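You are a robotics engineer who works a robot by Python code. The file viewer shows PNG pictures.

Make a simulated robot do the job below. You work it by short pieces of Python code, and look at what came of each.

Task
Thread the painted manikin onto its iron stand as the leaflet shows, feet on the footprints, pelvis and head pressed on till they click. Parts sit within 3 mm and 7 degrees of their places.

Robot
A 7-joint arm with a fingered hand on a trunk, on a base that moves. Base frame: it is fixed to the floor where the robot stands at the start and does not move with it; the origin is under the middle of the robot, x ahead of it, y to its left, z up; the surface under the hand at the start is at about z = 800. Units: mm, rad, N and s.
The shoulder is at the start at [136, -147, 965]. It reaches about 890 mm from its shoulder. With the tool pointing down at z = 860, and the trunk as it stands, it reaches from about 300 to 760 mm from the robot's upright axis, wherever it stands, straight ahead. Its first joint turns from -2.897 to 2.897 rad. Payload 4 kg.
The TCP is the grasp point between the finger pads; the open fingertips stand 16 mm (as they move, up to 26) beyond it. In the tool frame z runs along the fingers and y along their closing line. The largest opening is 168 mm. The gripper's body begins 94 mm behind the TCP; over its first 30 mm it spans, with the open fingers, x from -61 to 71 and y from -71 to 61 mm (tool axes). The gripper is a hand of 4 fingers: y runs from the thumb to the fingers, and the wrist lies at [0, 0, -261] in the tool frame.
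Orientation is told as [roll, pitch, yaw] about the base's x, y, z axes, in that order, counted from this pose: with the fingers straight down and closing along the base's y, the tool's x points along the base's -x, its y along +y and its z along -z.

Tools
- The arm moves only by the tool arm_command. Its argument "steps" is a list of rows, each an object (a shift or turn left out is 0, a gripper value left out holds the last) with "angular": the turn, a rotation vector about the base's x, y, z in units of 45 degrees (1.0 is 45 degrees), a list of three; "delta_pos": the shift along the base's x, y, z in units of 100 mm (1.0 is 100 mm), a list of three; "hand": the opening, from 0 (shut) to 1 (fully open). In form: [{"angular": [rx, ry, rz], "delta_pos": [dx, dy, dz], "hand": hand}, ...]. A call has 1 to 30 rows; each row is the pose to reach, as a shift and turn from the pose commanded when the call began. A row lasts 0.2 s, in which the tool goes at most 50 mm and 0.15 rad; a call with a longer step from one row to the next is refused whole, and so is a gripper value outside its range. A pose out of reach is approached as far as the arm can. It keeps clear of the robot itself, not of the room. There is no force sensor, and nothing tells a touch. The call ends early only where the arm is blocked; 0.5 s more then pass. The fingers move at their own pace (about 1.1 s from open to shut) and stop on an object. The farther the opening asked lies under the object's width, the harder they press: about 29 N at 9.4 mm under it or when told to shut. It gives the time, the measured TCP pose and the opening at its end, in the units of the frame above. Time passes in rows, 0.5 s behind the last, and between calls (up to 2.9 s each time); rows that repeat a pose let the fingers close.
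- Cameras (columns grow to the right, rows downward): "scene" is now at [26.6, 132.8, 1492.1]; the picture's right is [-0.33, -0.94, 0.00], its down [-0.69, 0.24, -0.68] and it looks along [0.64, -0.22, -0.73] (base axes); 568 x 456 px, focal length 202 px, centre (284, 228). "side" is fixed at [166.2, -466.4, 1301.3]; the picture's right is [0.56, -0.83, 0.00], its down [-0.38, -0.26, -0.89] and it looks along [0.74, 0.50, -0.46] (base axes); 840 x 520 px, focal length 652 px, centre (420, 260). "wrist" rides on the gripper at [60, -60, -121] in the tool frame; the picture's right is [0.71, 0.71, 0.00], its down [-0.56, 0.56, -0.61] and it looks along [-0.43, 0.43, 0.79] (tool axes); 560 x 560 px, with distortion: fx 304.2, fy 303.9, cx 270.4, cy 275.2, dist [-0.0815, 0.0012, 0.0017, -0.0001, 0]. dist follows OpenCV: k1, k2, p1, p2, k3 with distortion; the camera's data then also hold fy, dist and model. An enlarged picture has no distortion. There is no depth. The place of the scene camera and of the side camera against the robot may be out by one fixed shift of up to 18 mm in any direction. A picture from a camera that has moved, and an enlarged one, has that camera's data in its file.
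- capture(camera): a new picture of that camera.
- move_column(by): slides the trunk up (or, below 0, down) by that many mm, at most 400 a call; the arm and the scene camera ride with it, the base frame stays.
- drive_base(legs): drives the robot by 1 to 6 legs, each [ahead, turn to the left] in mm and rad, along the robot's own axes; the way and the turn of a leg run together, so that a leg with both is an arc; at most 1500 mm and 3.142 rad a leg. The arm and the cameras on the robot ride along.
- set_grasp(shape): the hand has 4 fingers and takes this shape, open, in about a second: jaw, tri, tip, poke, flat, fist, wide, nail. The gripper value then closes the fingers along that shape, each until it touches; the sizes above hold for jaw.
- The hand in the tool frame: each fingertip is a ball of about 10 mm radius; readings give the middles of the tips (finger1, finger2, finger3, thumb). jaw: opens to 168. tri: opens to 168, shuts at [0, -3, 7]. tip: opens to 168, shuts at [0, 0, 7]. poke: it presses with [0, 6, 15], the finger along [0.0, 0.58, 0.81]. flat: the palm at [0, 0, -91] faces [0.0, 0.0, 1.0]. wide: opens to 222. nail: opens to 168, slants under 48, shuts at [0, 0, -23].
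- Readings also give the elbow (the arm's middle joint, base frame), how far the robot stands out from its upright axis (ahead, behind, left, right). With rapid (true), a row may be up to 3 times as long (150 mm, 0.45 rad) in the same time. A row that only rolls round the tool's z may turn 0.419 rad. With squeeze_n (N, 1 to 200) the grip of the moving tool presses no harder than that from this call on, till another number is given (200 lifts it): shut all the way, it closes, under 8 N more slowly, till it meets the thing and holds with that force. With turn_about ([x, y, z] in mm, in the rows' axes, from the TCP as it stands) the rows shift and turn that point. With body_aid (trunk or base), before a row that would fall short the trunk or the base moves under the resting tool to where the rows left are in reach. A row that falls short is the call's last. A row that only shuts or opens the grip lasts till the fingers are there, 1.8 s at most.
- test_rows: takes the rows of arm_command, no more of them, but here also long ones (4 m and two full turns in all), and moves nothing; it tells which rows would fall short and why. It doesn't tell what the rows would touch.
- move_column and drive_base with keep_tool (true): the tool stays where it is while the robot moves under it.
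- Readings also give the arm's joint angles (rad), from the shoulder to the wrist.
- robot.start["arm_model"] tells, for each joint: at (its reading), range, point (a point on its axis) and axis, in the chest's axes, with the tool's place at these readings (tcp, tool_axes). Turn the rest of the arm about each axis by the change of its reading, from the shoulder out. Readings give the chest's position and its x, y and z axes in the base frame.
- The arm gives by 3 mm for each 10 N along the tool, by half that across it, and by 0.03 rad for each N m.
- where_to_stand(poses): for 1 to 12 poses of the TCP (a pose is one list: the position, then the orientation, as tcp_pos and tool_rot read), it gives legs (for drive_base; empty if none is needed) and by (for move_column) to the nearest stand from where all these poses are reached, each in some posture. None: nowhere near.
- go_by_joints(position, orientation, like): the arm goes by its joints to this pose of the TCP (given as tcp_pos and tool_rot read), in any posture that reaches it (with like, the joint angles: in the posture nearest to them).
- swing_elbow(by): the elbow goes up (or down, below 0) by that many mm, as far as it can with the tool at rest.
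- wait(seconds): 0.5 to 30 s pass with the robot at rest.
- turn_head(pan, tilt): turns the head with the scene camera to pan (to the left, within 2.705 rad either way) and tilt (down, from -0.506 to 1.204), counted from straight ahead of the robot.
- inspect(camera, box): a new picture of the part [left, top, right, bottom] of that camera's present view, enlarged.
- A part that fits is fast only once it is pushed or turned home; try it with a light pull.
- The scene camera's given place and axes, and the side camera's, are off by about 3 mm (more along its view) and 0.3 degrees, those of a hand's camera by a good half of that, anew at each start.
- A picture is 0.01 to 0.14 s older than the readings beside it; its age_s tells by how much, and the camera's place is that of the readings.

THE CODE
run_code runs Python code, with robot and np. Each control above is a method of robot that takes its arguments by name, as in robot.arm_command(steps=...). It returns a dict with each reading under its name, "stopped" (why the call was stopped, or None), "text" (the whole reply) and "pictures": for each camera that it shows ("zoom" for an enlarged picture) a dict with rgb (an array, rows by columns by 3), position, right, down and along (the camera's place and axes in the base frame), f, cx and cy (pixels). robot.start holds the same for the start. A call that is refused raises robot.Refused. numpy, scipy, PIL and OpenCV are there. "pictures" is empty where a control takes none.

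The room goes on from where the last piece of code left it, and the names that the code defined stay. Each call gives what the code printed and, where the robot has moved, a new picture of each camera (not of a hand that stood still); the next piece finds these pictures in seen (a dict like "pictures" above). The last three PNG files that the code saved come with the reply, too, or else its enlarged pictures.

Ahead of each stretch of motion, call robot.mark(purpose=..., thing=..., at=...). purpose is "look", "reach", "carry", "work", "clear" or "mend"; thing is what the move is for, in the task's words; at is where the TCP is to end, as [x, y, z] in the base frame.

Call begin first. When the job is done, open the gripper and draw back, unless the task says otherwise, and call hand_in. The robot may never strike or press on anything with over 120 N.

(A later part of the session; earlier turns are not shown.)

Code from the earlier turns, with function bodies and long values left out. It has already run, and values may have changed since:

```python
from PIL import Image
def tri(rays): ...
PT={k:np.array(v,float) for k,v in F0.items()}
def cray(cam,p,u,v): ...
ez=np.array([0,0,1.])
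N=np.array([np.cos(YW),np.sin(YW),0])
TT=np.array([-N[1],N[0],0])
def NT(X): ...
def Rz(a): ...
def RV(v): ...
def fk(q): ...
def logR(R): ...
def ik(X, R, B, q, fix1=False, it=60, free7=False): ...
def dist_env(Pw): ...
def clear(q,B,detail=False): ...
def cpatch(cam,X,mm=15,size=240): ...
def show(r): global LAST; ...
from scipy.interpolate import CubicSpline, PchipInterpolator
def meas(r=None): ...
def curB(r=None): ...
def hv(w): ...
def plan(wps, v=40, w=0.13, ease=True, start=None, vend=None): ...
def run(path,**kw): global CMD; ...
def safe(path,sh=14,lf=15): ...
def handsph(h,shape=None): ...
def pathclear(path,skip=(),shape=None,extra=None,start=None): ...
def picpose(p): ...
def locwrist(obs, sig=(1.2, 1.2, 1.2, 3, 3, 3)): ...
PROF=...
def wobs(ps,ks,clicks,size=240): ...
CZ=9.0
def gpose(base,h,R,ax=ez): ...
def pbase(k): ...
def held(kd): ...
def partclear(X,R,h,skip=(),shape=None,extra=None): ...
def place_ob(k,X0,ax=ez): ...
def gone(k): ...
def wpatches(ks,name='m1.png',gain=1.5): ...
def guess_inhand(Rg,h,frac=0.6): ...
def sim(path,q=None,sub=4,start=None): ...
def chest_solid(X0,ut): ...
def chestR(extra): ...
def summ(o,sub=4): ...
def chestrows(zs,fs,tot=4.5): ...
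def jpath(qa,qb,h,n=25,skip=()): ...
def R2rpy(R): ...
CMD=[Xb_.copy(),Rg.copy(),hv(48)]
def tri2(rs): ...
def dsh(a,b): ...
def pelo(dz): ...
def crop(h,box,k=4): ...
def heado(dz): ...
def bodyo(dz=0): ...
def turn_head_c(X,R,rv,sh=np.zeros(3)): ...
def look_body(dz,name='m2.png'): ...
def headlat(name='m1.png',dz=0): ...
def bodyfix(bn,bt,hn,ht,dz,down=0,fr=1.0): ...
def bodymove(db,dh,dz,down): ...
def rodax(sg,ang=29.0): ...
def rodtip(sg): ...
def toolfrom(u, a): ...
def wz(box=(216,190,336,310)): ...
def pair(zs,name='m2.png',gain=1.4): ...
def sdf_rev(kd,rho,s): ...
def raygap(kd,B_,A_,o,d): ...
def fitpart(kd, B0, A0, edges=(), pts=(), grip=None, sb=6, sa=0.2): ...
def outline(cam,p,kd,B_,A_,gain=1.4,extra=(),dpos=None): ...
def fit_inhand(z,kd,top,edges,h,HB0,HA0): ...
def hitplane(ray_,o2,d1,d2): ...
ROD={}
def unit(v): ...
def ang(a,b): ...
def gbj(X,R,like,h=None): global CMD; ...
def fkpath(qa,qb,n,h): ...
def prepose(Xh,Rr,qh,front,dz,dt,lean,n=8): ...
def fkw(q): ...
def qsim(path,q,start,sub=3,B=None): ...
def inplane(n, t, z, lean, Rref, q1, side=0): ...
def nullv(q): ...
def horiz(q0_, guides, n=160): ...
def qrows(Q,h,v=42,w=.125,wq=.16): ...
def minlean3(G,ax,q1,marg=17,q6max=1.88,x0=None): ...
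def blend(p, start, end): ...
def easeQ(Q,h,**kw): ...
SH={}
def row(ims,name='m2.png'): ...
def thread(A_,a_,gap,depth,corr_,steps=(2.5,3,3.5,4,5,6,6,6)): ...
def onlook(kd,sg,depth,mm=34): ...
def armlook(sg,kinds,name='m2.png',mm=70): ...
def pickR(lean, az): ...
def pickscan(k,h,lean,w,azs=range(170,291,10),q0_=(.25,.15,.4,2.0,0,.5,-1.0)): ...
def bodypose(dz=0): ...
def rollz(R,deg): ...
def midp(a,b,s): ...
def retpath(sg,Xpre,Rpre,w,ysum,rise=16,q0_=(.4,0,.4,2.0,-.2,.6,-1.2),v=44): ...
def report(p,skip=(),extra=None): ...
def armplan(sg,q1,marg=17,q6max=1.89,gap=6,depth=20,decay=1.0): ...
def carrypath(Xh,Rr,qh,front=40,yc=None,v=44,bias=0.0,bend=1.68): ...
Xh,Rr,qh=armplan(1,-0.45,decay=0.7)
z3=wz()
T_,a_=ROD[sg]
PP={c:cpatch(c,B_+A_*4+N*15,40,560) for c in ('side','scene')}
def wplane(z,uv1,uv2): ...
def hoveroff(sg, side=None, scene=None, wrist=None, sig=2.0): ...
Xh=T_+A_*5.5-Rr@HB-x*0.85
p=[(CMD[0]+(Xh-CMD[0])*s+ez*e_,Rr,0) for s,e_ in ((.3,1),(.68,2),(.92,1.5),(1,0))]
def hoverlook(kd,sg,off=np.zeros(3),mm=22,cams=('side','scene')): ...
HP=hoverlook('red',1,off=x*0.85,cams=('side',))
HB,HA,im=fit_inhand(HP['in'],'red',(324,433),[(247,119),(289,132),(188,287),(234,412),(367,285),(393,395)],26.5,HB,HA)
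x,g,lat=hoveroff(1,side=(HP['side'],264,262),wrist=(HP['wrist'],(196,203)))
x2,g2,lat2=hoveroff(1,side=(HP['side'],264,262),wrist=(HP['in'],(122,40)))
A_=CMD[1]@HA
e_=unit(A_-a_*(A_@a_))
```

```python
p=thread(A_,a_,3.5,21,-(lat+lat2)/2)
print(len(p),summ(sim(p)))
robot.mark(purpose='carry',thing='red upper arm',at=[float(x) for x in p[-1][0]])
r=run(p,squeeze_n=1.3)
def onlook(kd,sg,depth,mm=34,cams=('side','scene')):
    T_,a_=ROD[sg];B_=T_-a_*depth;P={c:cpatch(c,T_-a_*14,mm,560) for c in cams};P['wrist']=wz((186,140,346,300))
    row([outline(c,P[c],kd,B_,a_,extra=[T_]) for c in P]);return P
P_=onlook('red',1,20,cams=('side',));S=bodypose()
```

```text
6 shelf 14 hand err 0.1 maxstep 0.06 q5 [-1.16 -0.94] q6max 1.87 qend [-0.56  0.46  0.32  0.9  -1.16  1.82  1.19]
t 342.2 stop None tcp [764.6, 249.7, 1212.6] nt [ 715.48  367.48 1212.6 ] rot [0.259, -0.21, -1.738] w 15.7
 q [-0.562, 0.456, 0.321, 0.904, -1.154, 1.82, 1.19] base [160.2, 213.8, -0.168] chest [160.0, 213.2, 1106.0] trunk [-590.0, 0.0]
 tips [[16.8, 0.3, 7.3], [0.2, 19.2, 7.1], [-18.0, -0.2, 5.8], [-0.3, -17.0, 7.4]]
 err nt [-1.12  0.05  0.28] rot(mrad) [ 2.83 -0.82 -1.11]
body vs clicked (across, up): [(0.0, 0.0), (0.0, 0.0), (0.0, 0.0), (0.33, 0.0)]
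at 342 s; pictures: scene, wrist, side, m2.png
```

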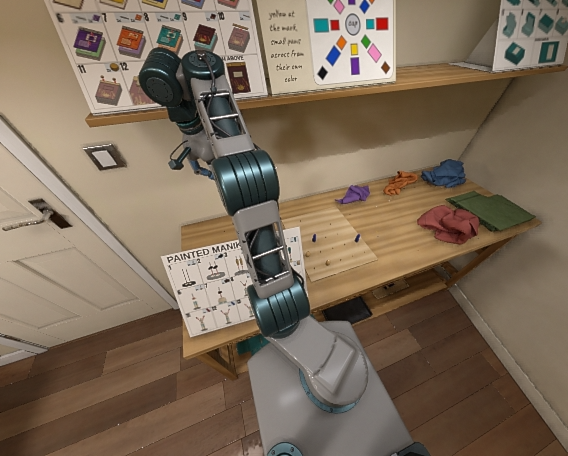

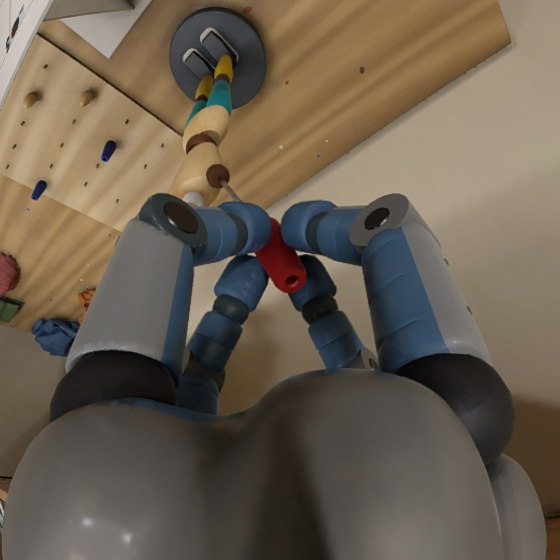

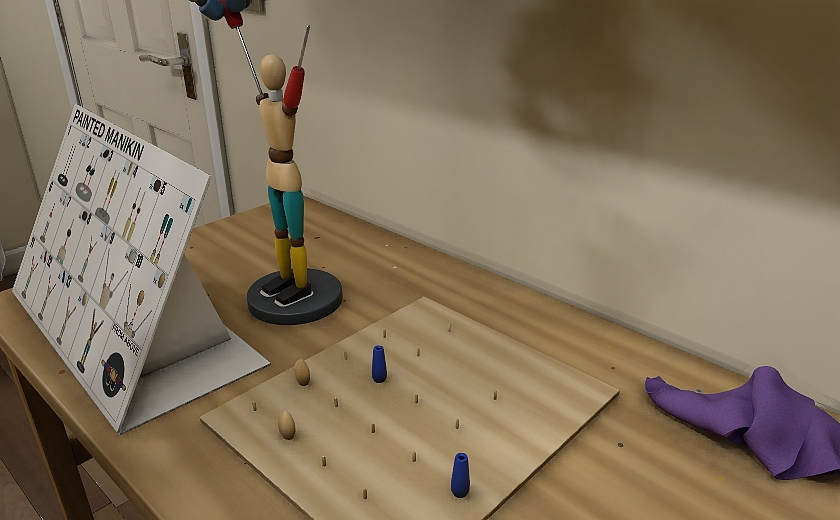

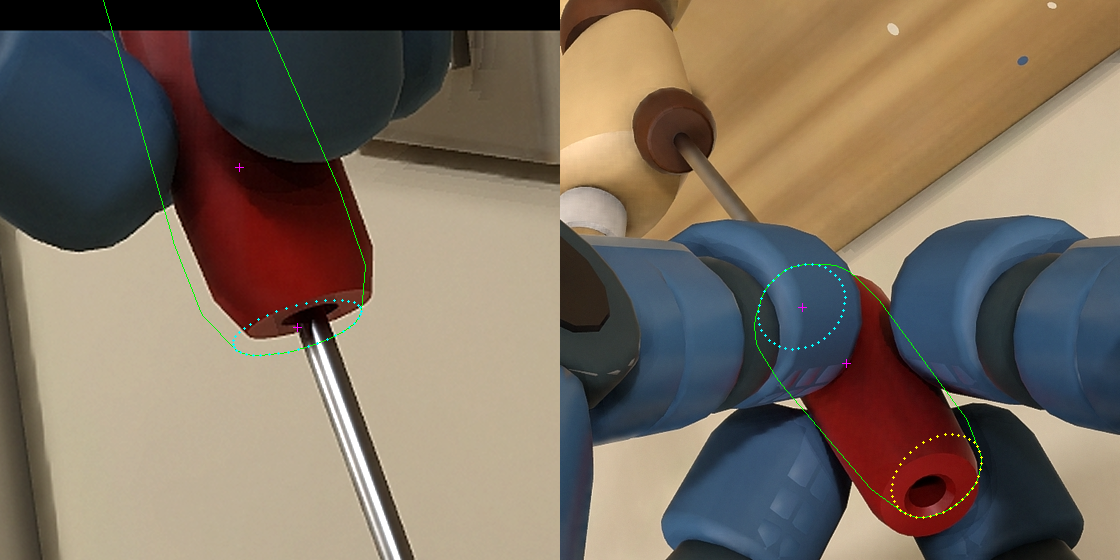

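```python
robot.mark(purpose='clear',thing='red upper arm',at=[float(x_) for x_ in CMD[0]])
r=run([(CMD[0],CMD[1],hv(33))],squeeze_n=8)
S=bodypose()
zs=robot.inspect(camera='side',box=[200,0,360,130])['pictures']['zoom'];Image.fromarray(np.clip(zs['rgb']*1.4,0,255).astype(np.uint8)).save('m3.png')
place_ob('redL',SH[1],ROD[1][1])
def pickscan(k,h,lean,w,roll,azs,q0_=(.45,.05,.4,2.0,0,.6,-1.2)):
    for az in azs:
        R_=rollz(pickR(lean,az),roll);X_=gpose(pbase(k),h,R_);c=min(partclear(X_+ez*dz,R_,hv(w),(k,)) for dz in range(0,90,10));q,e=ik(X_,R_,curB(),np.array(q0_))
        print(k,az,c,clear(q,curB())[2:],round(dist_env(handsph(hv(w))@R_.T+X_)[1]-13),q.round(2),round(e,1))
pickscan('blueL',26,20,30,90,(250,260,270,280));pickscan('blueR',26,18,30,0,(180,170,160));pickscan('blueR',26,18,30,90,(250,270));pickscan('blueL',26,18,30,0,(180,190))
```

```text
t 343.2 stop None tcp [765.0, 251.0, 1212.4] nt [ 715.67  368.83 1212.4 ] rot [0.258, -0.208, -1.738] w 32.7
 q [-0.562, 0.456, 0.323, 0.904, -1.155, 1.819, 1.19] base [160.2, 213.8, -0.168] chest [160.3, 213.1, 1105.9] trunk [-590.0, 0.0]
 tips [[25.9, -0.3, 7.2], [-0.2, 25.6, 7.4], [-26.5, 0.7, 7.5], [-0.2, -26.3, 7.4]]
 err nt [-0.93  1.39  0.08] rot(mrad) [ 4.84  0.14 -1.32]
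body vs clicked (across, up): [(0.0, 0.0), (0.0, 0.0), (0.0, 0.0), (0.5, -0.17)]
blueL 250 (24.8, 'pegF') (94, 'l1') 166 [ 0.5   0.16  0.6   1.96 -0.42  0.65 -0.87] 0.0
blueL 260 (29.2, 'pegF') (95, 'l1') 166 [ 0.51  0.13  0.64  1.88 -0.42  0.74 -1.  ] 0.0
blueL 270 (33.9, 'pegF') (96, 'l1') 168 [ 0.52  0.09  0.68  1.81 -0.42  0.82 -1.13] 0.0
blueL 280 (28.9, 'pegF') (96, 'l1') 170 [ 0.53  0.06  0.71  1.74 -0.4   0.9  -1.27] 0.0
blueR 180 (36.7, 'pegG') (130, 'l1') 280 [ 0.8   0.14  0.52  2.09 -0.27  0.33 -1.62] 0.1
blueR 170 (32.6, 'pegG') (124, 'l1') 272 [ 0.76  0.16  0.49  2.14 -0.22  0.28 -1.46] 0.0
blueR 160 (28.6, 'pegG') (117, 'l1') 264 [ 0.71  0.19  0.47  2.17 -0.17  0.23 -1.29] 0.0
blueR 250 (36.3, 'pegG') (125, 'l1') 286 [ 0.77  0.21  0.79  1.58 -0.42  0.92 -1.11] 0.0
blueR 270 (42.2, 'pegG') (127, 'l1') 296 [ 0.78  0.14  0.85  1.45 -0.38  1.06 -1.4 ] 0.0
blueL 180 (21.9, 'handL') (82, 'j6') 136 [ 0.45  0.04  0.37  2.36 -0.15  0.13 -1.25] 0.0
blueL 190 (26.7, 'handL') (94, 'l1') 142 [ 0.5   0.02  0.39  2.33 -0.21  0.18 -1.43] 0.0
at 343 s; pictures: scene, wrist, side, m3.png
```

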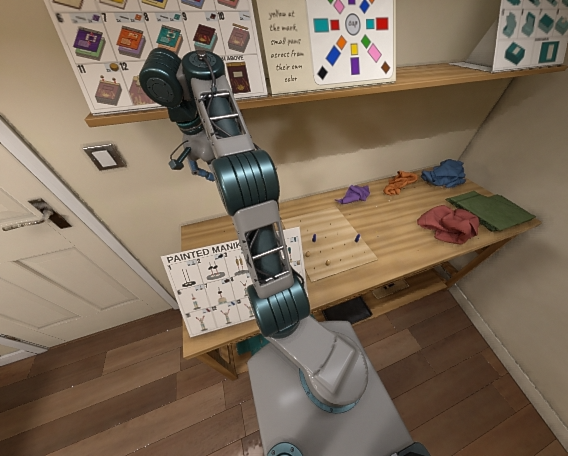

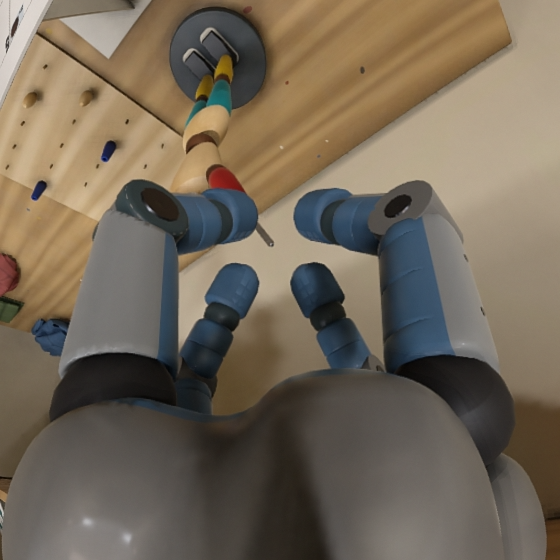

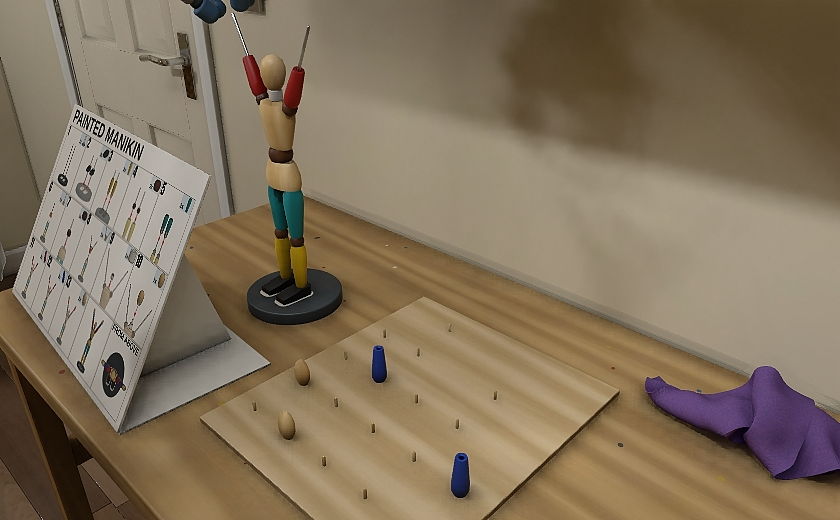

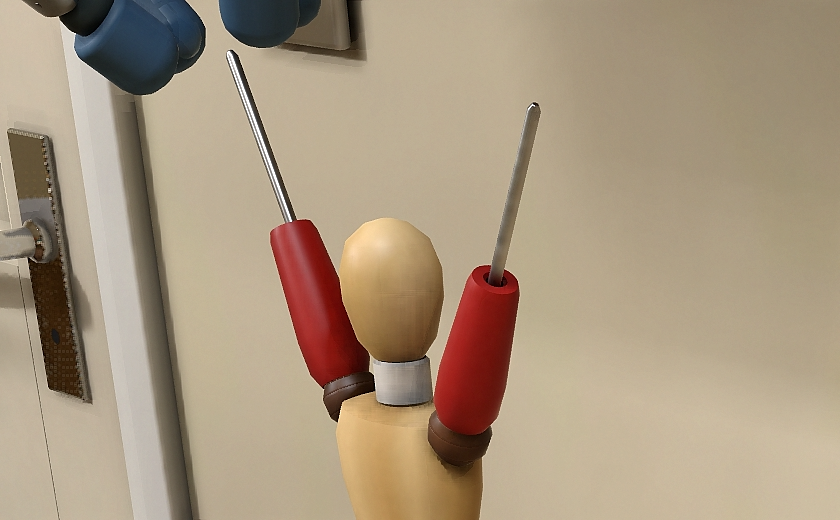

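```python
k='blueL';hA=25.0;Rg=rollz(pickR(20,270),90);Xg=gpose(pbase(k),hA,Rg);Xpre=Xg+ez*55
for ys in (0.42,):
    p=retpath(1,Xpre,Rg,34,ys,q0_=(.5,.1,.5,1.8,-.4,.9,-1.1));report(p);print([np.round(NT(x_[0])).astype(int).tolist() for x_ in p[::2]])
```

```text
26 mm [7, 10, 21, 44, 44, 44, 20, 25, 39, 41, 43, 32, 43, 21, 7, 16, 35, 32, 32, 31, 28, 27, 34, 44, 31, 13] rot max 0.147
 tilt 0.01 step 0.23 err 0.2 end [ 0.47  0.19  0.56  1.79 -0.5   0.96 -1.07]
 tilt -0.01 step 0.23 err 0.2 end [ 0.05  0.75  0.63  1.66 -0.48  1.05 -1.2 ]
shelf 18 hand err 0.2 maxstep 0.22 q5 [-1.16 0.03] q6max 1.85 qend [ 0.26  0.47  0.58  1.75 -0.48  1.   -1.14]
rows 26 min shelf (18, 'hand') min leaflet (72, 'hand') max ik err 0.2 q end [ 0.28  0.44  0.57  1.76 -0.48  0.99 -1.14]
parts clear 13.7 chestp [717, 369, 1214]
[[717, 371, 1219], [691, 376, 1229], [666, 292, 1230], [645, 232, 1229], [646, 168, 1236], [655, 90, 1205], [664, 100, 1197], [662, 120, 1193], [666, 107, 1145], [671, 93, 1082], [675, 92, 1023], [684, 84, 965], [666, 42, 906]]
at 343 s; pictures: none, as the robot has not moved
```

```python
def horiz2(q0_,guides,n=140):
    # guides: [t of the TCP, q3..q7]
    B=curB();Rb=Rz(B[2]);tq=lambda q:NT(fkw(q)[0])[1]
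    Gd=np.array([np.r_[tq(q0_),q0_[2:]]]+list(guides));s=np.r_[0,np.cumsum(np.linalg.norm(np.diff(Gd*[1/400,1,1,.7,1,.6],axis=0),axis=1))];Y=PchipInterpolator(s,Gd)(np.linspace(0,s[-1],n));q=q0_.copy();Q=[q.copy()]
    for y in Y[1:]:
        x,r_,P_,A_=fk(q);Jp=np.cross(A_,x-P_).T;v=np.linalg.svd(np.vstack([Jp,A_.T*300]))[2][-1];gt=TT@Rb@Jp;dr=y[1:]-q[2:]
        A=np.array([gt[:2]/500,v[:2],[.08,0],[0,.08]]);b=np.array([(y[0]-tq(q)-gt[2:]@dr)/500,-v[2:]@dr,0,0]);dq=np.r_[np.linalg.lstsq(A,b,rcond=None)[0],dr];dq-=v*(v@dq);q=q+dq;Q.append(q.copy())
    return np.array(Q)
def retpath(sg,Xpre,Rpre,w,tc,rise=16,q0_=(.4,0,.4,2.0,-.2,.6,-1.2),v=44,bias=0.0):
    T_,a_=ROD[sg];h=hv(w);c=tuple(CMD);R_=c[1]
    p1=[(c[0]+a_*rise*.45,R_,h),(c[0]+a_*rise-N*5,R_,h),(c[0]+a_*(rise+3)-N*26,R_,h)]
    qs=qsim(p1,np.array(LAST['joint angles']),c)[0][-1];qe,e=ik(Xpre,Rpre,curB(),np.array(q0_));q7c=qs[6]+qs[4]*0.85;ts=NT(p1[-1][0])[1];te=NT(Xpre)[1]
    f=lambda s:ts+(tc-ts)*s;g=lambda s:tc+(te-tc)*s;g7=lambda s:q7c+(qe[6]-q7c)*s
    G=[[f(.4),-0.06,1.33,qs[4]*.55,1.77,q7c-qs[4]*.47],[f(.85),-0.12,1.39,0.04*np.sign(qs[4]),1.71,g7(.05)],[tc,-0.12,1.47,0,1.6,g7(.15)],[g(.3),-0.11,1.68,0,1.36,g7(.35)],
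       [g(.72),(qe[2]-.11)/2-.07,(qe[3]+1.68)/2+.08,qe[4]*.35,(qe[5]+1.36)/2,g7(.7)],np.r_[te,qe[2:]]]
    Q=horiz2(qs,G);p2=qrows(Q,h,v=v,w=.13,wq=.24);n=len(p2);a=fkw(qs);d0=p1[-1][0]-a[0];r0=logR(p1[-1][1]@a[1].T);d1=Xpre-p2[-1][0];r1=logR(Rpre@p2[-1][1].T)
    p2=[(X+d0*max(0,1-(i+1)/n*3)+d1*max(0,((i+1)/n-.6)/.4),RV(r0*max(0,1-(i+1)/n*3)+r1*max(0,((i+1)/n-.6)/.4)+N*bias*np.sin(np.pi*(i+1)/n).clip(0)**.5)@R,h) for i,(X,R,_) in enumerate(p2)]
    return p1+p2[:-1]+[midp(p2[-2],p2[-1],.7),p2[-1]]
def carrypath(Xh,Rr,qh,tc,front=40,v=44,bias=0.0,bend=1.68):
    qa=np.array(LAST['joint angles']);Xq=Xh-N*front+ez*3;qq=sim([(Xq,Rr,0)],q=qh,start=(Xh,Rr,0),sub=6)[-1][3]
    q7c=qq[6]+qq[4]*0.85;ta=NT(CMD[0])[1];te=NT(Xq)[1];g7=lambda s:qa[6]+(q7c-qa[6])*s;f=lambda s:ta+(tc-ta)*s;g=lambda s:tc+(te-tc)*s
    G=[[f(.22),(qa[2]-.12)/2-.1,(qa[3]+bend)/2+.08,qa[4]*.3,(qa[5]+1.36)/2,g7(.35)],[f(.65),-0.12,bend,0,1.36,g7(.72)],[tc,-0.12,1.47,0,1.6,g7(.93)],[g(.2),-0.12,1.39,0.04*np.sign(qq[4]),1.71,q7c],
       [g(.65),-0.07,1.33,qq[4]*.5,1.77,q7c-qq[4]*.42],np.r_[te,qq[2:]]]
    Q=horiz2(qa,G);p=blend(easeQ(Q,0,v=v,w=.13,wq=.24),CMD,(Xq,Rr));n=len(p)
    return [(X,RV(N*bias*np.sin(np.pi*(i+1)/n).clip(0)**.5*(i<n-1))@R,h) for i,(X,R,h) in enumerate(p)]
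def route(p): print([np.round(NT(x_[0])).astype(int).tolist() for x_ in p[::2]])
p=retpath(1,Xpre,Rg,34,140,q0_=(.5,.1,.5,1.8,-.4,.9,-1.1),bias=.008);report(p);route(p)
```

```text
20 mm [7, 10, 21, 44, 43, 42, 39, 43, 43, 29, 38, 34, 36, 36, 34, 31, 34, 36, 25, 11] rot max 0.136
 tilt 0.01 step 0.31 err 0.1 end [ 0.79 -0.27  0.59  1.75 -0.53  0.93 -0.91]
 tilt -0.01 step 0.24 err 0.2 end [ 0.38  0.3   0.55  1.79 -0.47  0.97 -1.11]
shelf 18 hand err 0.2 maxstep 0.25 q5 [-1.16 0.10] q6max 1.85 qend [ 0.59  0.02  0.55  1.8  -0.49  0.94 -1.02]
rows 20 min shelf (18, 'hand') min leaflet (77, 'l1') max ik err 0.2 q end [ 0.63 -0.05  0.56  1.79 -0.5   0.93 -1.  ]
parts clear 13.7 chestp [717, 369, 1214]
[[717, 371, 1219], [691, 376, 1229], [646, 303, 1228], [649, 223, 1235], [663, 142, 1215], [678, 112, 1158], [680, 85, 1094], [675, 65, 1027], [676, 48, 964], [664, 36, 906]]
at 343 s; pictures: none, as the robot has not moved
```

```python
assert pathclear(p[3:],start=p[2])>18
robot.mark(purpose='reach',thing='blue forearm',at=[float(x_) for x_ in Xg])
r=run(p)
S=bodypose()
ps,ks=wpatches(['blueL','blueR','handL','handR']+[x_ for x_ in PT if x_.startswith('peg')]);print(ks)
ZS2=robot.inspect(camera='scene',box=[210,150,300,240])['pictures']['zoom'];Image.fromarray(ZS2['rgb']).save('m2.png')
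```

```text
parts clear 21.3 chestp [682, 365, 1229]
t 347.7 stop None tcp [658.8, -74.1, 898.2] nt [662.23  31.03 898.2 ] rot [0.249, 0.243, -0.913] w 33.3
 q [0.583, 0.021, 0.555, 1.787, -0.496, 0.948, -1.019] base [160.2, 213.8, -0.168] chest [160.1, 213.1, 1106.0] trunk [-590.0, 0.0]
 tips [[25.9, -0.3, 7.2], [-0.2, 25.6, 7.4], [-26.5, 0.7, 7.5], [0.0, -27.3, 6.0]]
 err nt [ 0.42 -3.17  2.44] rot(mrad) [-2.92  1.    0.84]
body vs clicked (across, up): [(0.0, 0.0), (0.0, 0.0), (0.0, 0.0), (0.5, -0.17)]
['blueL', 'handL', 'pegA', 'pegT', 'pegE', 'pegL']
at 348 s; pictures: scene, wrist, side, m1.png, m2.png
```

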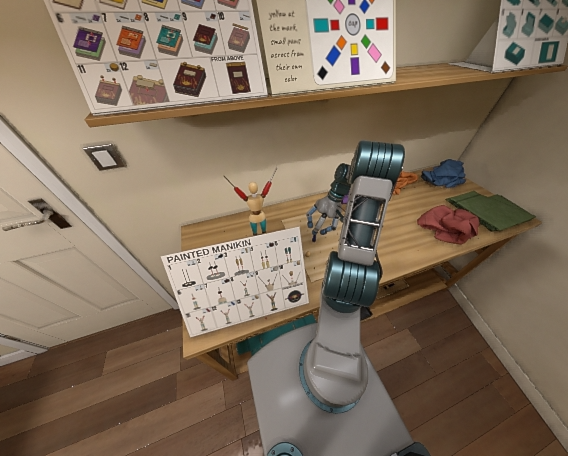

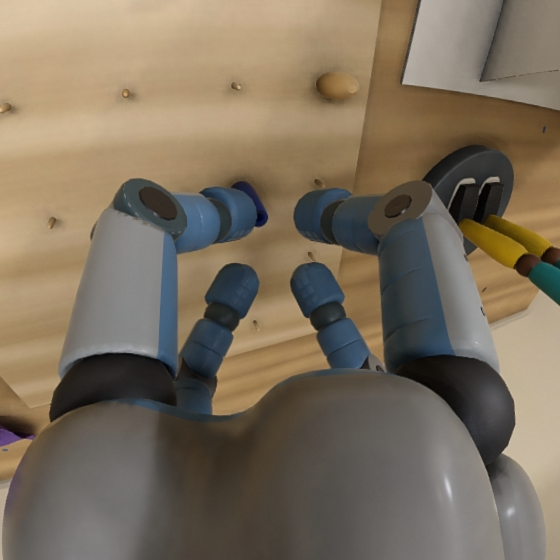

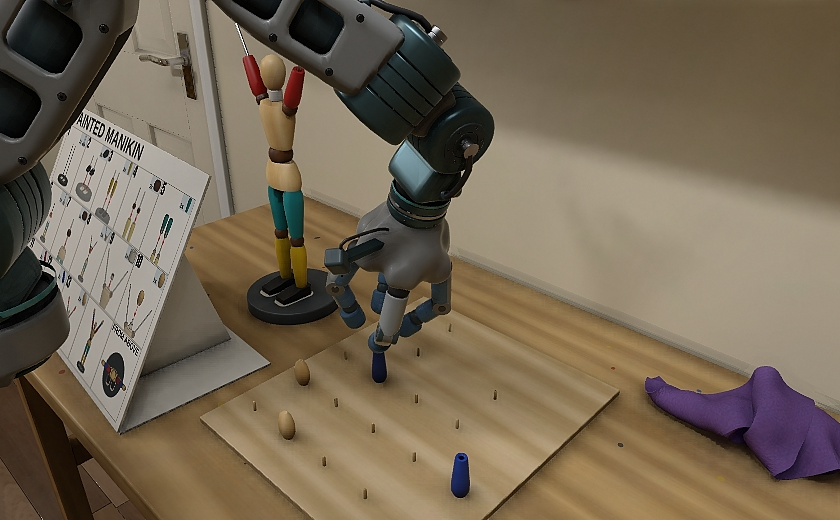

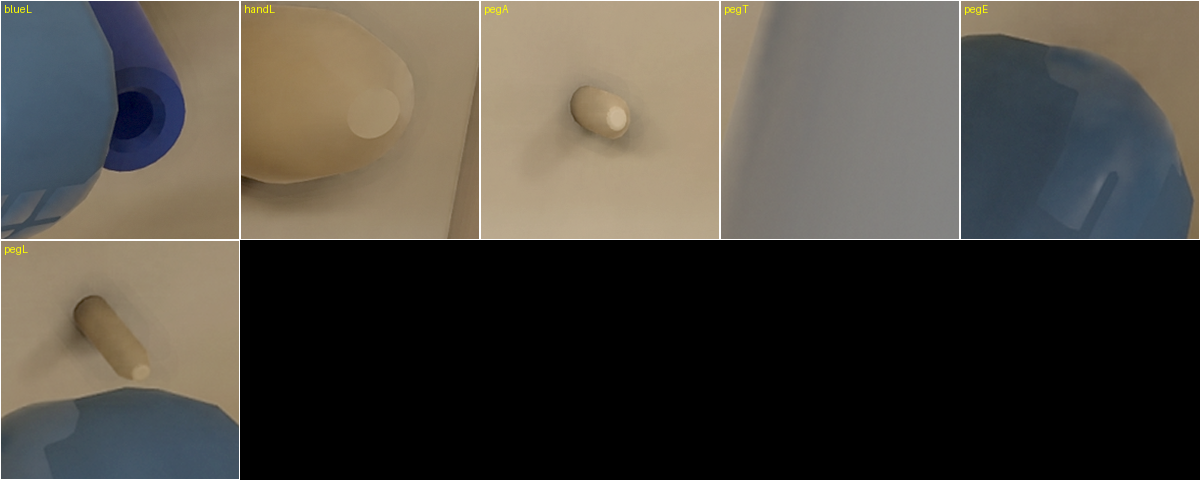

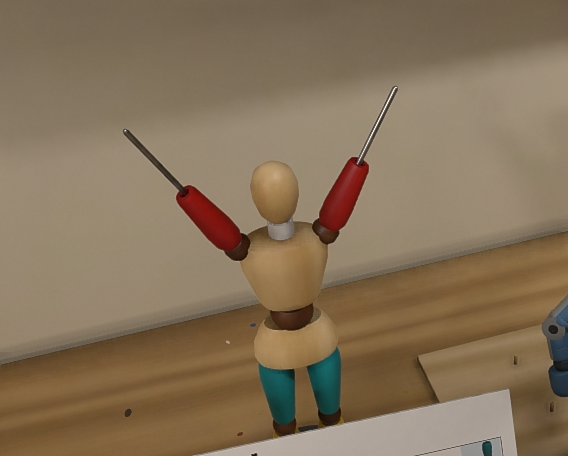

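```python
def retips(side_pic,scene_pic,sl,sc):
    for sg in sl:
        T_,e1=tri([cray('side',side_pic,*sl[sg]),cray('scene',scene_pic,*sc[sg])]);S_=SH[sg]+(T_-ROD[sg][0])*0.36;print(sg,NT(T_).round(1),np.round(e1,1),'moved',NT(T_-ROD[sg][0]).round(1));SH[sg]=S_;ROD[sg]=(T_,unit(T_-S_))
retips(zs,ZS2,{1:(230.5,51),-1:(535,103)},{1:(125,130),-1:(395.5,87)})
Xt,Rt,x,e=locwrist(wobs(ps,ks,{'blueL':(131,119),'handL':(374,114),'pegA':(616,118),'pegL':(141,372)}))
d=Xt-CMD[0];print(x.round(2),e.round(2),'true-CMD',NT(d))
assert np.linalg.norm(d)<6
Xg1=Xg-(d+TT*2.2-ez*.7)
p=plan([(Xg1+ez*28,Rg,hv(34)),(Xg1,Rg,hv(29))],v=26)
safe(p);assert pathclear(p,skip=(k,))>3;pathclear(p)
r=run(p)
def picklook(k,kd):
    z0=wz();X,R=picpose(z0);row([outline('wrist',z0,kd,pbase(k),ez,extra=[X+R[:,2]*CZ]),outline('side',cpatch('side',pbase(k)+ez*24,36,560),kd,pbase(k),ez,extra=[X+R[:,2]*CZ])]);print('grip centre off axis',NT(X+R[:,2]*CZ-pbase(k)).round(1));return z0
z0=picklook(k,'blue')
```

```text
1 [ 720.9  360.6 1196.3] [0. 0.] moved [ 2.8 -0.5 -0.1]
-1 [ 711.2  190.  1196.3] [0.3 0.3] moved [-3.1 -0.4  0. ]
[ 0.55 -0.87 -1.46 -2.25  4.9   0.4 ] [1.08 1.31 1.24 2.01] true-CMD [-0.02 -3.08  2.01]
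rows 4 shelf 183 leaflet 102 ikerr 0.1 q [ 0.58  0.    0.69  1.81 -0.42  0.8  -1.1 ]
parts clear 33.6 pegF [662, 35, 839]
parts clear 3.8 blueL [662, 35, 839]
t 349.0 stop None tcp [659.3, -72.7, 837.4] nt [662.5   32.49 837.4 ] rot [0.249, 0.243, -0.913] w 27.2
 q [0.583, 0.005, 0.691, 1.803, -0.417, 0.806, -1.107] base [160.2, 213.8, -0.168] chest [160.1, 213.0, 1106.0] trunk [-590.0, 0.0]
 tips [[24.0, 0.2, 7.3], [0.9, 23.6, 6.7], [-24.1, 0.6, 6.8], [0.4, -24.3, 7.0]]
 err nt [ 0.67 -2.58 -2.04] rot(mrad) [-2.92  1.    0.84]
grip centre off axis [-0.6 -2.1 22.9]
at 349 s; pictures: scene, wrist, side, m2.png
```

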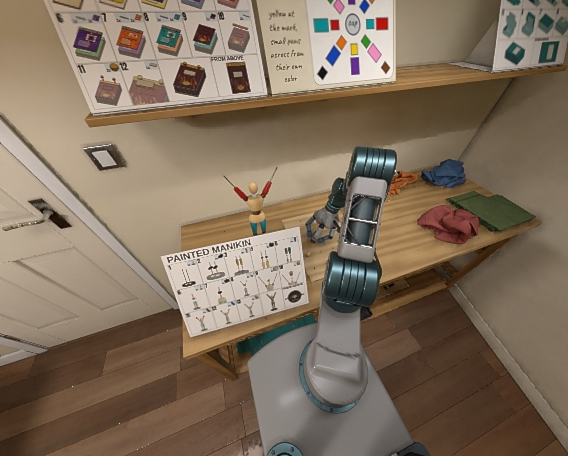

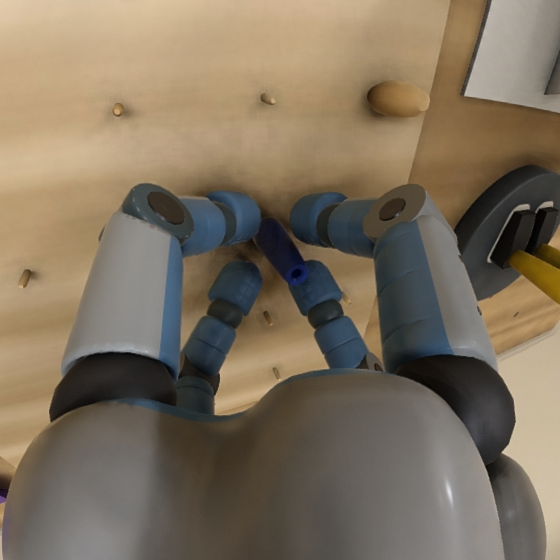

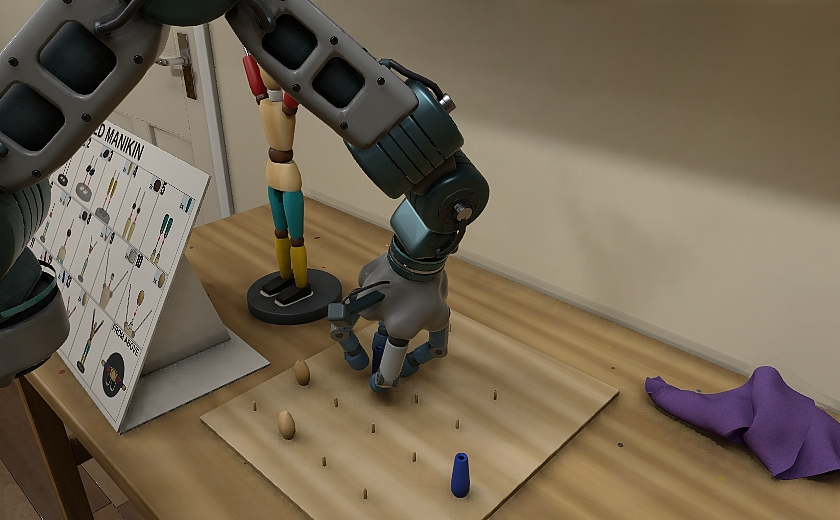

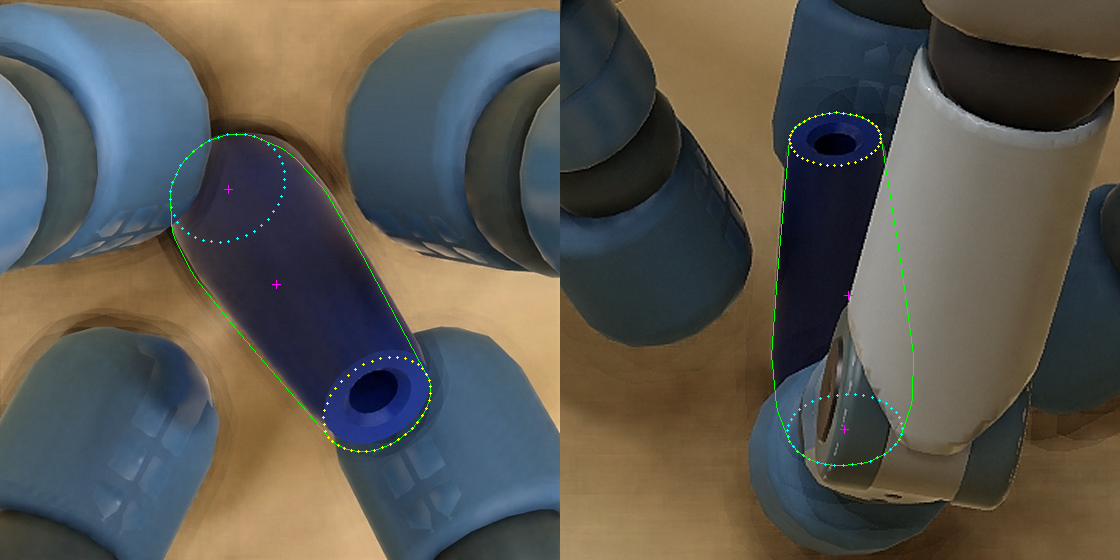

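```python
Xc_=CMD[0]+TT*2.0+N*0.4+ez*1.0
r=run([(Xc_,Rg,hv(26)),(Xc_,Rg,0)],squeeze_n=1.8)
z1=wz();pair([z0,z1])
def carrypath(Xh,Rr,qh,tc,front=40,v=44,bias=0.0,bend=1.68,lift=(4,11,24,44)):
    p0=[(CMD[0]+ez*s,CMD[1],0) for s in lift];qa=qsim(p0,np.array(LAST['joint angles']),CMD)[0][-1];st=p0[-1]
    Xq=Xh-N*front+ez*3;qq=sim([(Xq,Rr,0)],q=qh,start=(Xh,Rr,0),sub=6)[-1][3]
    q7c=qq[6]+qq[4]*0.85;ta=NT(st[0])[1];te=NT(Xq)[1];g7=lambda s:qa[6]+(q7c-qa[6])*s;f=lambda s:ta+(tc-ta)*s;g=lambda s:tc+(te-tc)*s
    G=[[f(.22),(qa[2]-.12)/2-.1,(qa[3]+bend)/2+.08,qa[4]*.3,(qa[5]+1.36)/2,g7(.35)],[f(.65),-0.12,bend,0,1.36,g7(.72)],[tc,-0.12,1.47,0,1.6,g7(.93)],[g(.2),-0.12,1.39,0.04*np.sign(qq[4]),1.71,q7c],
       [g(.65),-0.07,1.33,qq[4]*.5,1.77,q7c-qq[4]*.42],np.r_[te,qq[2:]]]
    Q=horiz2(qa,G);p2=qrows(Q,0,v=v,w=.13,wq=.24);n=len(p2);a=fkw(qa);d0=st[0]-a[0];r0=logR(st[1]@a[1].T);d1=Xq-p2[-1][0];r1=logR(Rr@p2[-1][1].T)
    p2=[(X+d0*max(0,1-(i+1)/n*3)+d1*max(0,((i+1)/n-.6)/.4),RV(r0*max(0,1-(i+1)/n*3)+r1*max(0,((i+1)/n-.6)/.4)+N*bias*np.sin(np.pi*(i+1)/n).clip(0)**.5*(i<n-1))@R,0) for i,(X,R,_) in enumerate(p2)]
    return p0+p2[:-1]+[midp(p2[-2],p2[-1],.7),p2[-1]]
HB,HA=guess_inhand(Rg,24,0.5)
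Xh,Rr,qh=armplan(1,-0.45)
p=carrypath(Xh,Rr,qh,130);report(p,skip=(k,),extra=held('blue'));route(p)
```

```text
t 350.4 stop None tcp [659.6, -70.9, 840.6] nt [662.51  34.31 840.6 ] rot [0.249, 0.243, -0.916] w 13.5
 q [0.579, 0.003, 0.684, 1.808, -0.415, 0.805, -1.103] base [160.2, 213.8, -0.168] chest [160.2, 212.9, 1105.9] trunk [-590.0, 0.0]
 tips [[17.7, -0.4, 7.0], [-0.2, 15.3, 7.5], [-16.3, 0.4, 5.6], [0.4, -15.7, 7.6]]
 err nt [ 0.28 -2.76  0.16] rot(mrad) [-2.92  1.01 -2.16]
roll 90 hand-wire 23.5 piece-wire 13.5 hover [ 714.3  372.7 1232.7] [ 0.27 -0.22 -0.94] cam [-0.62  0.7  -0.35] [-0.45  0.24  0.3   0.87 -1.03  1.89  1.22] (16, 'hand', 96, 'l1')
 stroke [17, 20, 24, 26] [-0.45  0.29  0.32  0.92 -1.28  1.85  1.43] err 0.1
23 mm [4, 7, 13, 20, 35, 34, 32, 29, 26, 29, 31, 31, 29, 28, 32, 33, 43, 43, 39, 39, 37, 24, 10] rot max 0.126
 tilt 0.01 step 0.22 err 0.2 end [-0.3  -0.    0.15  1.06 -1.1   1.89  1.39]
 tilt -0.01 step 0.25 err 0.2 end [-0.69  0.59  0.19  1.   -1.15  1.85  1.24]
shelf 53 hand err 0.2 maxstep 0.24 q5 [-1.14 0.03] q6max 1.87 qend [-0.51  0.32  0.15  1.05 -1.14  1.87  1.32]
rows 23 min shelf (53, 'hand') min leaflet (78, 'l1') max ik err 0.1 q end [-0.53  0.36  0.16  1.05 -1.15  1.86  1.31]
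parts clear 31.8 chestp [674, 373, 1236]
[[662, 37, 844], [662, 37, 864], [674, 39, 917], [685, 48, 981], [681, 59, 1035], [682, 74, 1094], [680, 94, 1151], [668, 122, 1202], [656, 188, 1234], [652, 269, 1233], [656, 344, 1234], [674, 373, 1236]]
at 350 s; pictures: scene, wrist, side, m2.png
```

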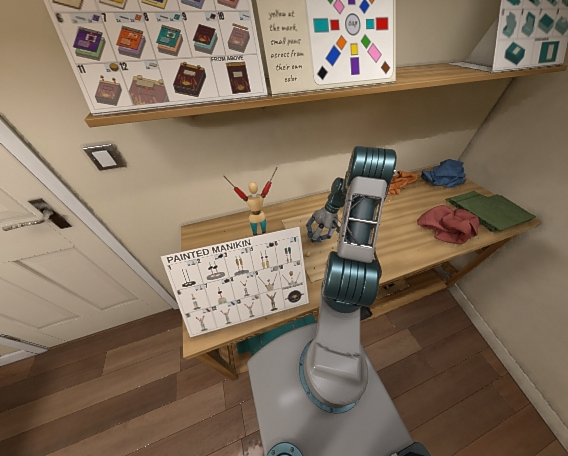

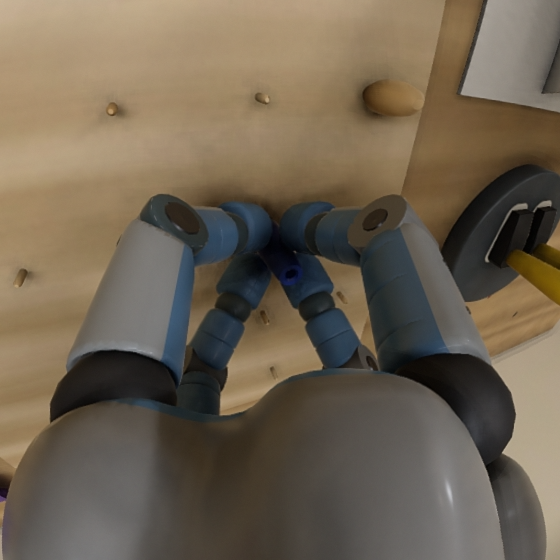

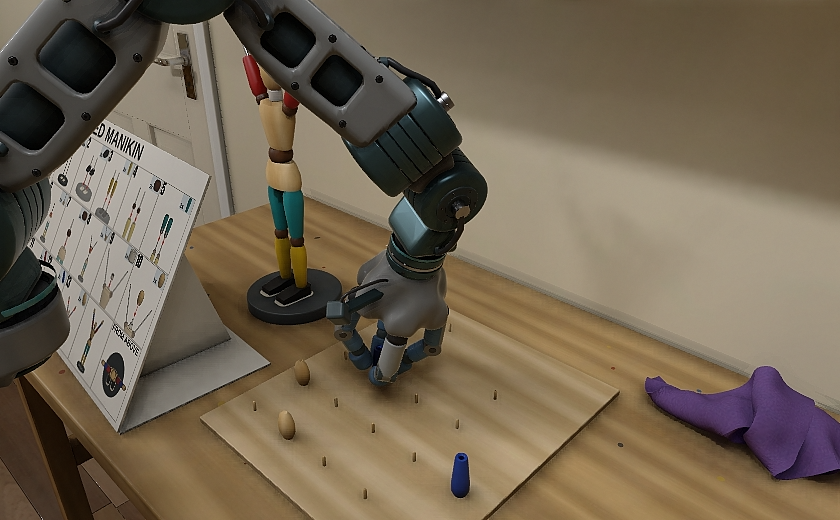

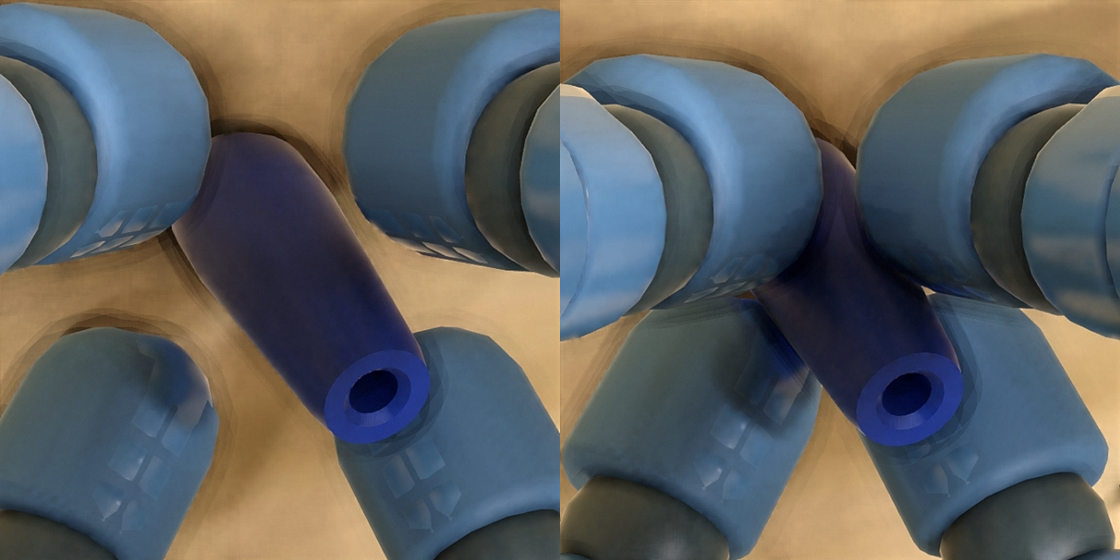

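```python
gone(k);sg=1;kd='blue';T_,a_=ROD[sg]
robot.mark(purpose='carry',thing='blue forearm',at=[float(x_) for x_ in Xh])
r=run(p)
def prelook(kd,sg,cams=('side',)):
    T_,a_=ROD[sg];B_=CMD[0]+CMD[1]@HB;A_=CMD[1]@HA;P={c:cpatch(c,B_+A_*2+N*15,40,560) for c in cams};ims=[outline(c,P[c],kd,B_,A_,extra=[T_]) for c in P]
    z=P['in']=wz();X,R=picpose(z);ims.append(outline('wrist',z,kd,X+R@HB,R@HA,gain=1.7,extra=[T_-a_*s for s in range(0,112,16)]));row(ims);print(clear(np.array(LAST['joint angles']),curB()));return P
PP=prelook(kd,sg)
```

```text
t 355.5 stop None tcp [725.4, 260.9, 1234.4] nt [ 675.01  372.34 1234.4 ] rot [0.293, -0.213, -1.813] w 13.6
 q [-0.506, 0.316, 0.161, 1.047, -1.154, 1.869, 1.335] base [160.2, 213.8, -0.168] chest [160.3, 213.0, 1105.9] trunk [-590.0, 0.0]
 tips [[15.3, 0.1, 6.9], [-0.2, 15.3, 7.5], [-16.3, 0.4, 5.6], [0.4, -15.7, 7.6]]
 err nt [ 0.7  -0.34 -1.28] rot(mrad) [-2.69 -0.51 -0.32]
(52, 'hand', 100, 'l1')
at 356 s; pictures: scene, wrist, side, m2.png
```

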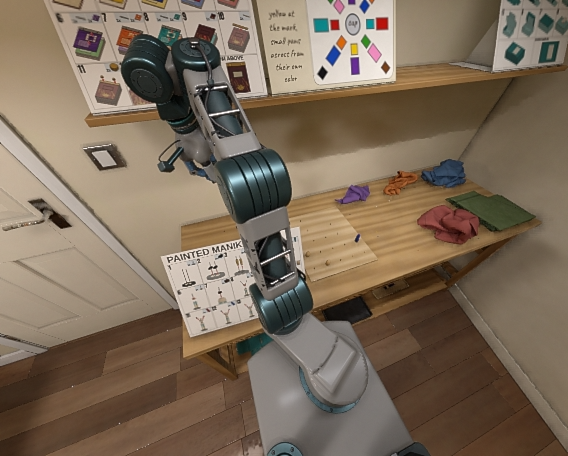

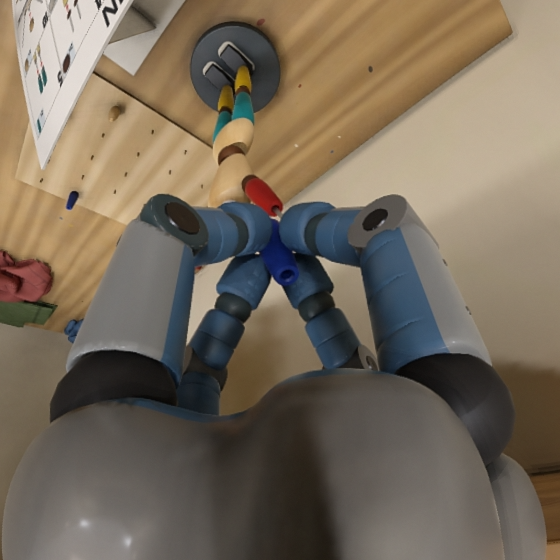

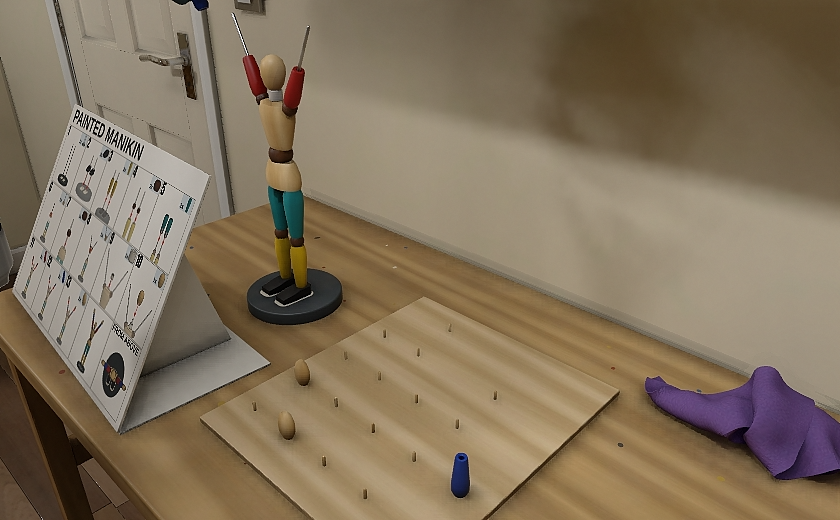

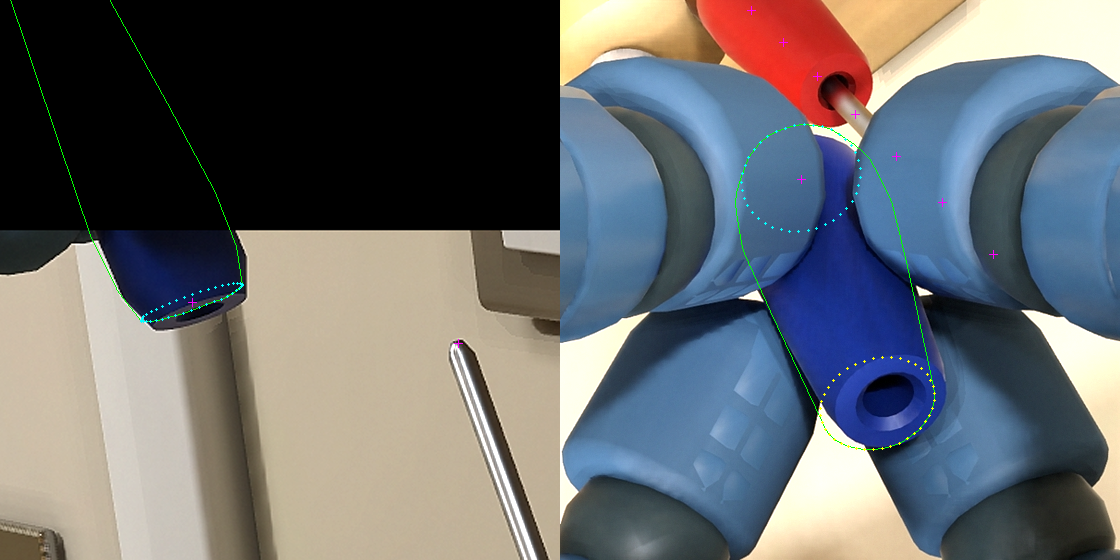

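```python
PROF['blue']=([0,5,12,25,40,46],[7.2,8.9,9.2,8.2,6.7,5.5])
HB,HA,im=fit_inhand(PP['in'],kd,(331,401),[(262,134),(285,141),(207,303),(262,400),(360,296),(380,360)],24,HB,HA);im.save('m1.png')
x,g,lat=hoveroff(1,side=(PP['side'],200,313),wrist=(PP['in'],(294,113)))
def tohover(x,gap=5.5,f=0.85):
    global Xh,A_
    A_=Rr@HA;Xh=T_+A_*gap-Rr@HB-x*f
    p=[(CMD[0]+(Xh-CMD[0])*s+ez*e_,Rr,0) for s,e_ in ((.3,1),(.68,2),(.92,1.5),(1,0))]
    print(NT(Xh),summ(sim(p)));assert min(x_[0] for x_ in sim(p))>=12 and np.linalg.norm(x)<6
    return run(p)
r=tohover(x,gap=6)
HP=hoverlook(kd,1,off=x*0.85,cams=('side',))
```

```text
fit res [-0.8  0.9 -0.4 -0.4 -0.8  0.1 -0.1 -0.1  0.  -0.3  0.4 -0.2  0.1]
in hand: B [-3.7 -3.4 32.6] A [ 0.16  0.15 -0.97] lean 12.8 grip h 24.1
true-cmd [ 0.62 -0.88 -1.34] reading says [ 0.71 -0.43 -1.25] res [ 0.  0.  0. -0.] | gap 11.2 lateral [-39.54  -3.79  -3.03] piece-wire 10.7
[ 714.5   374.39 1233.69] shelf 16 hand err 0.1 maxstep 0.08 q5 [-1.15 -1.02] q6max 1.89 qend [-0.48  0.28  0.3   0.86 -1.02  1.89  1.2 ]
t 356.6 stop None tcp [765.0, 256.9, 1232.4] nt [ 714.74  374.66 1232.4 ] rot [0.289, -0.212, -1.814] w 13.6
 q [-0.476, 0.276, 0.307, 0.859, -1.021, 1.894, 1.206] base [160.2, 213.8, -0.168] chest [160.2, 213.1, 1105.9] trunk [-590.0, 0.0]
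 tips [[15.3, 0.1, 6.9], [-0.2, 15.3, 7.5], [-16.3, 0.4, 5.6], [0.4, -15.7, 7.6]]
 err nt [ 0.24  0.27 -1.29] rot(mrad) [-1.37  3.31 -2.16]
at 357 s; pictures: scene, wrist, side, m1.png, m2.png
```

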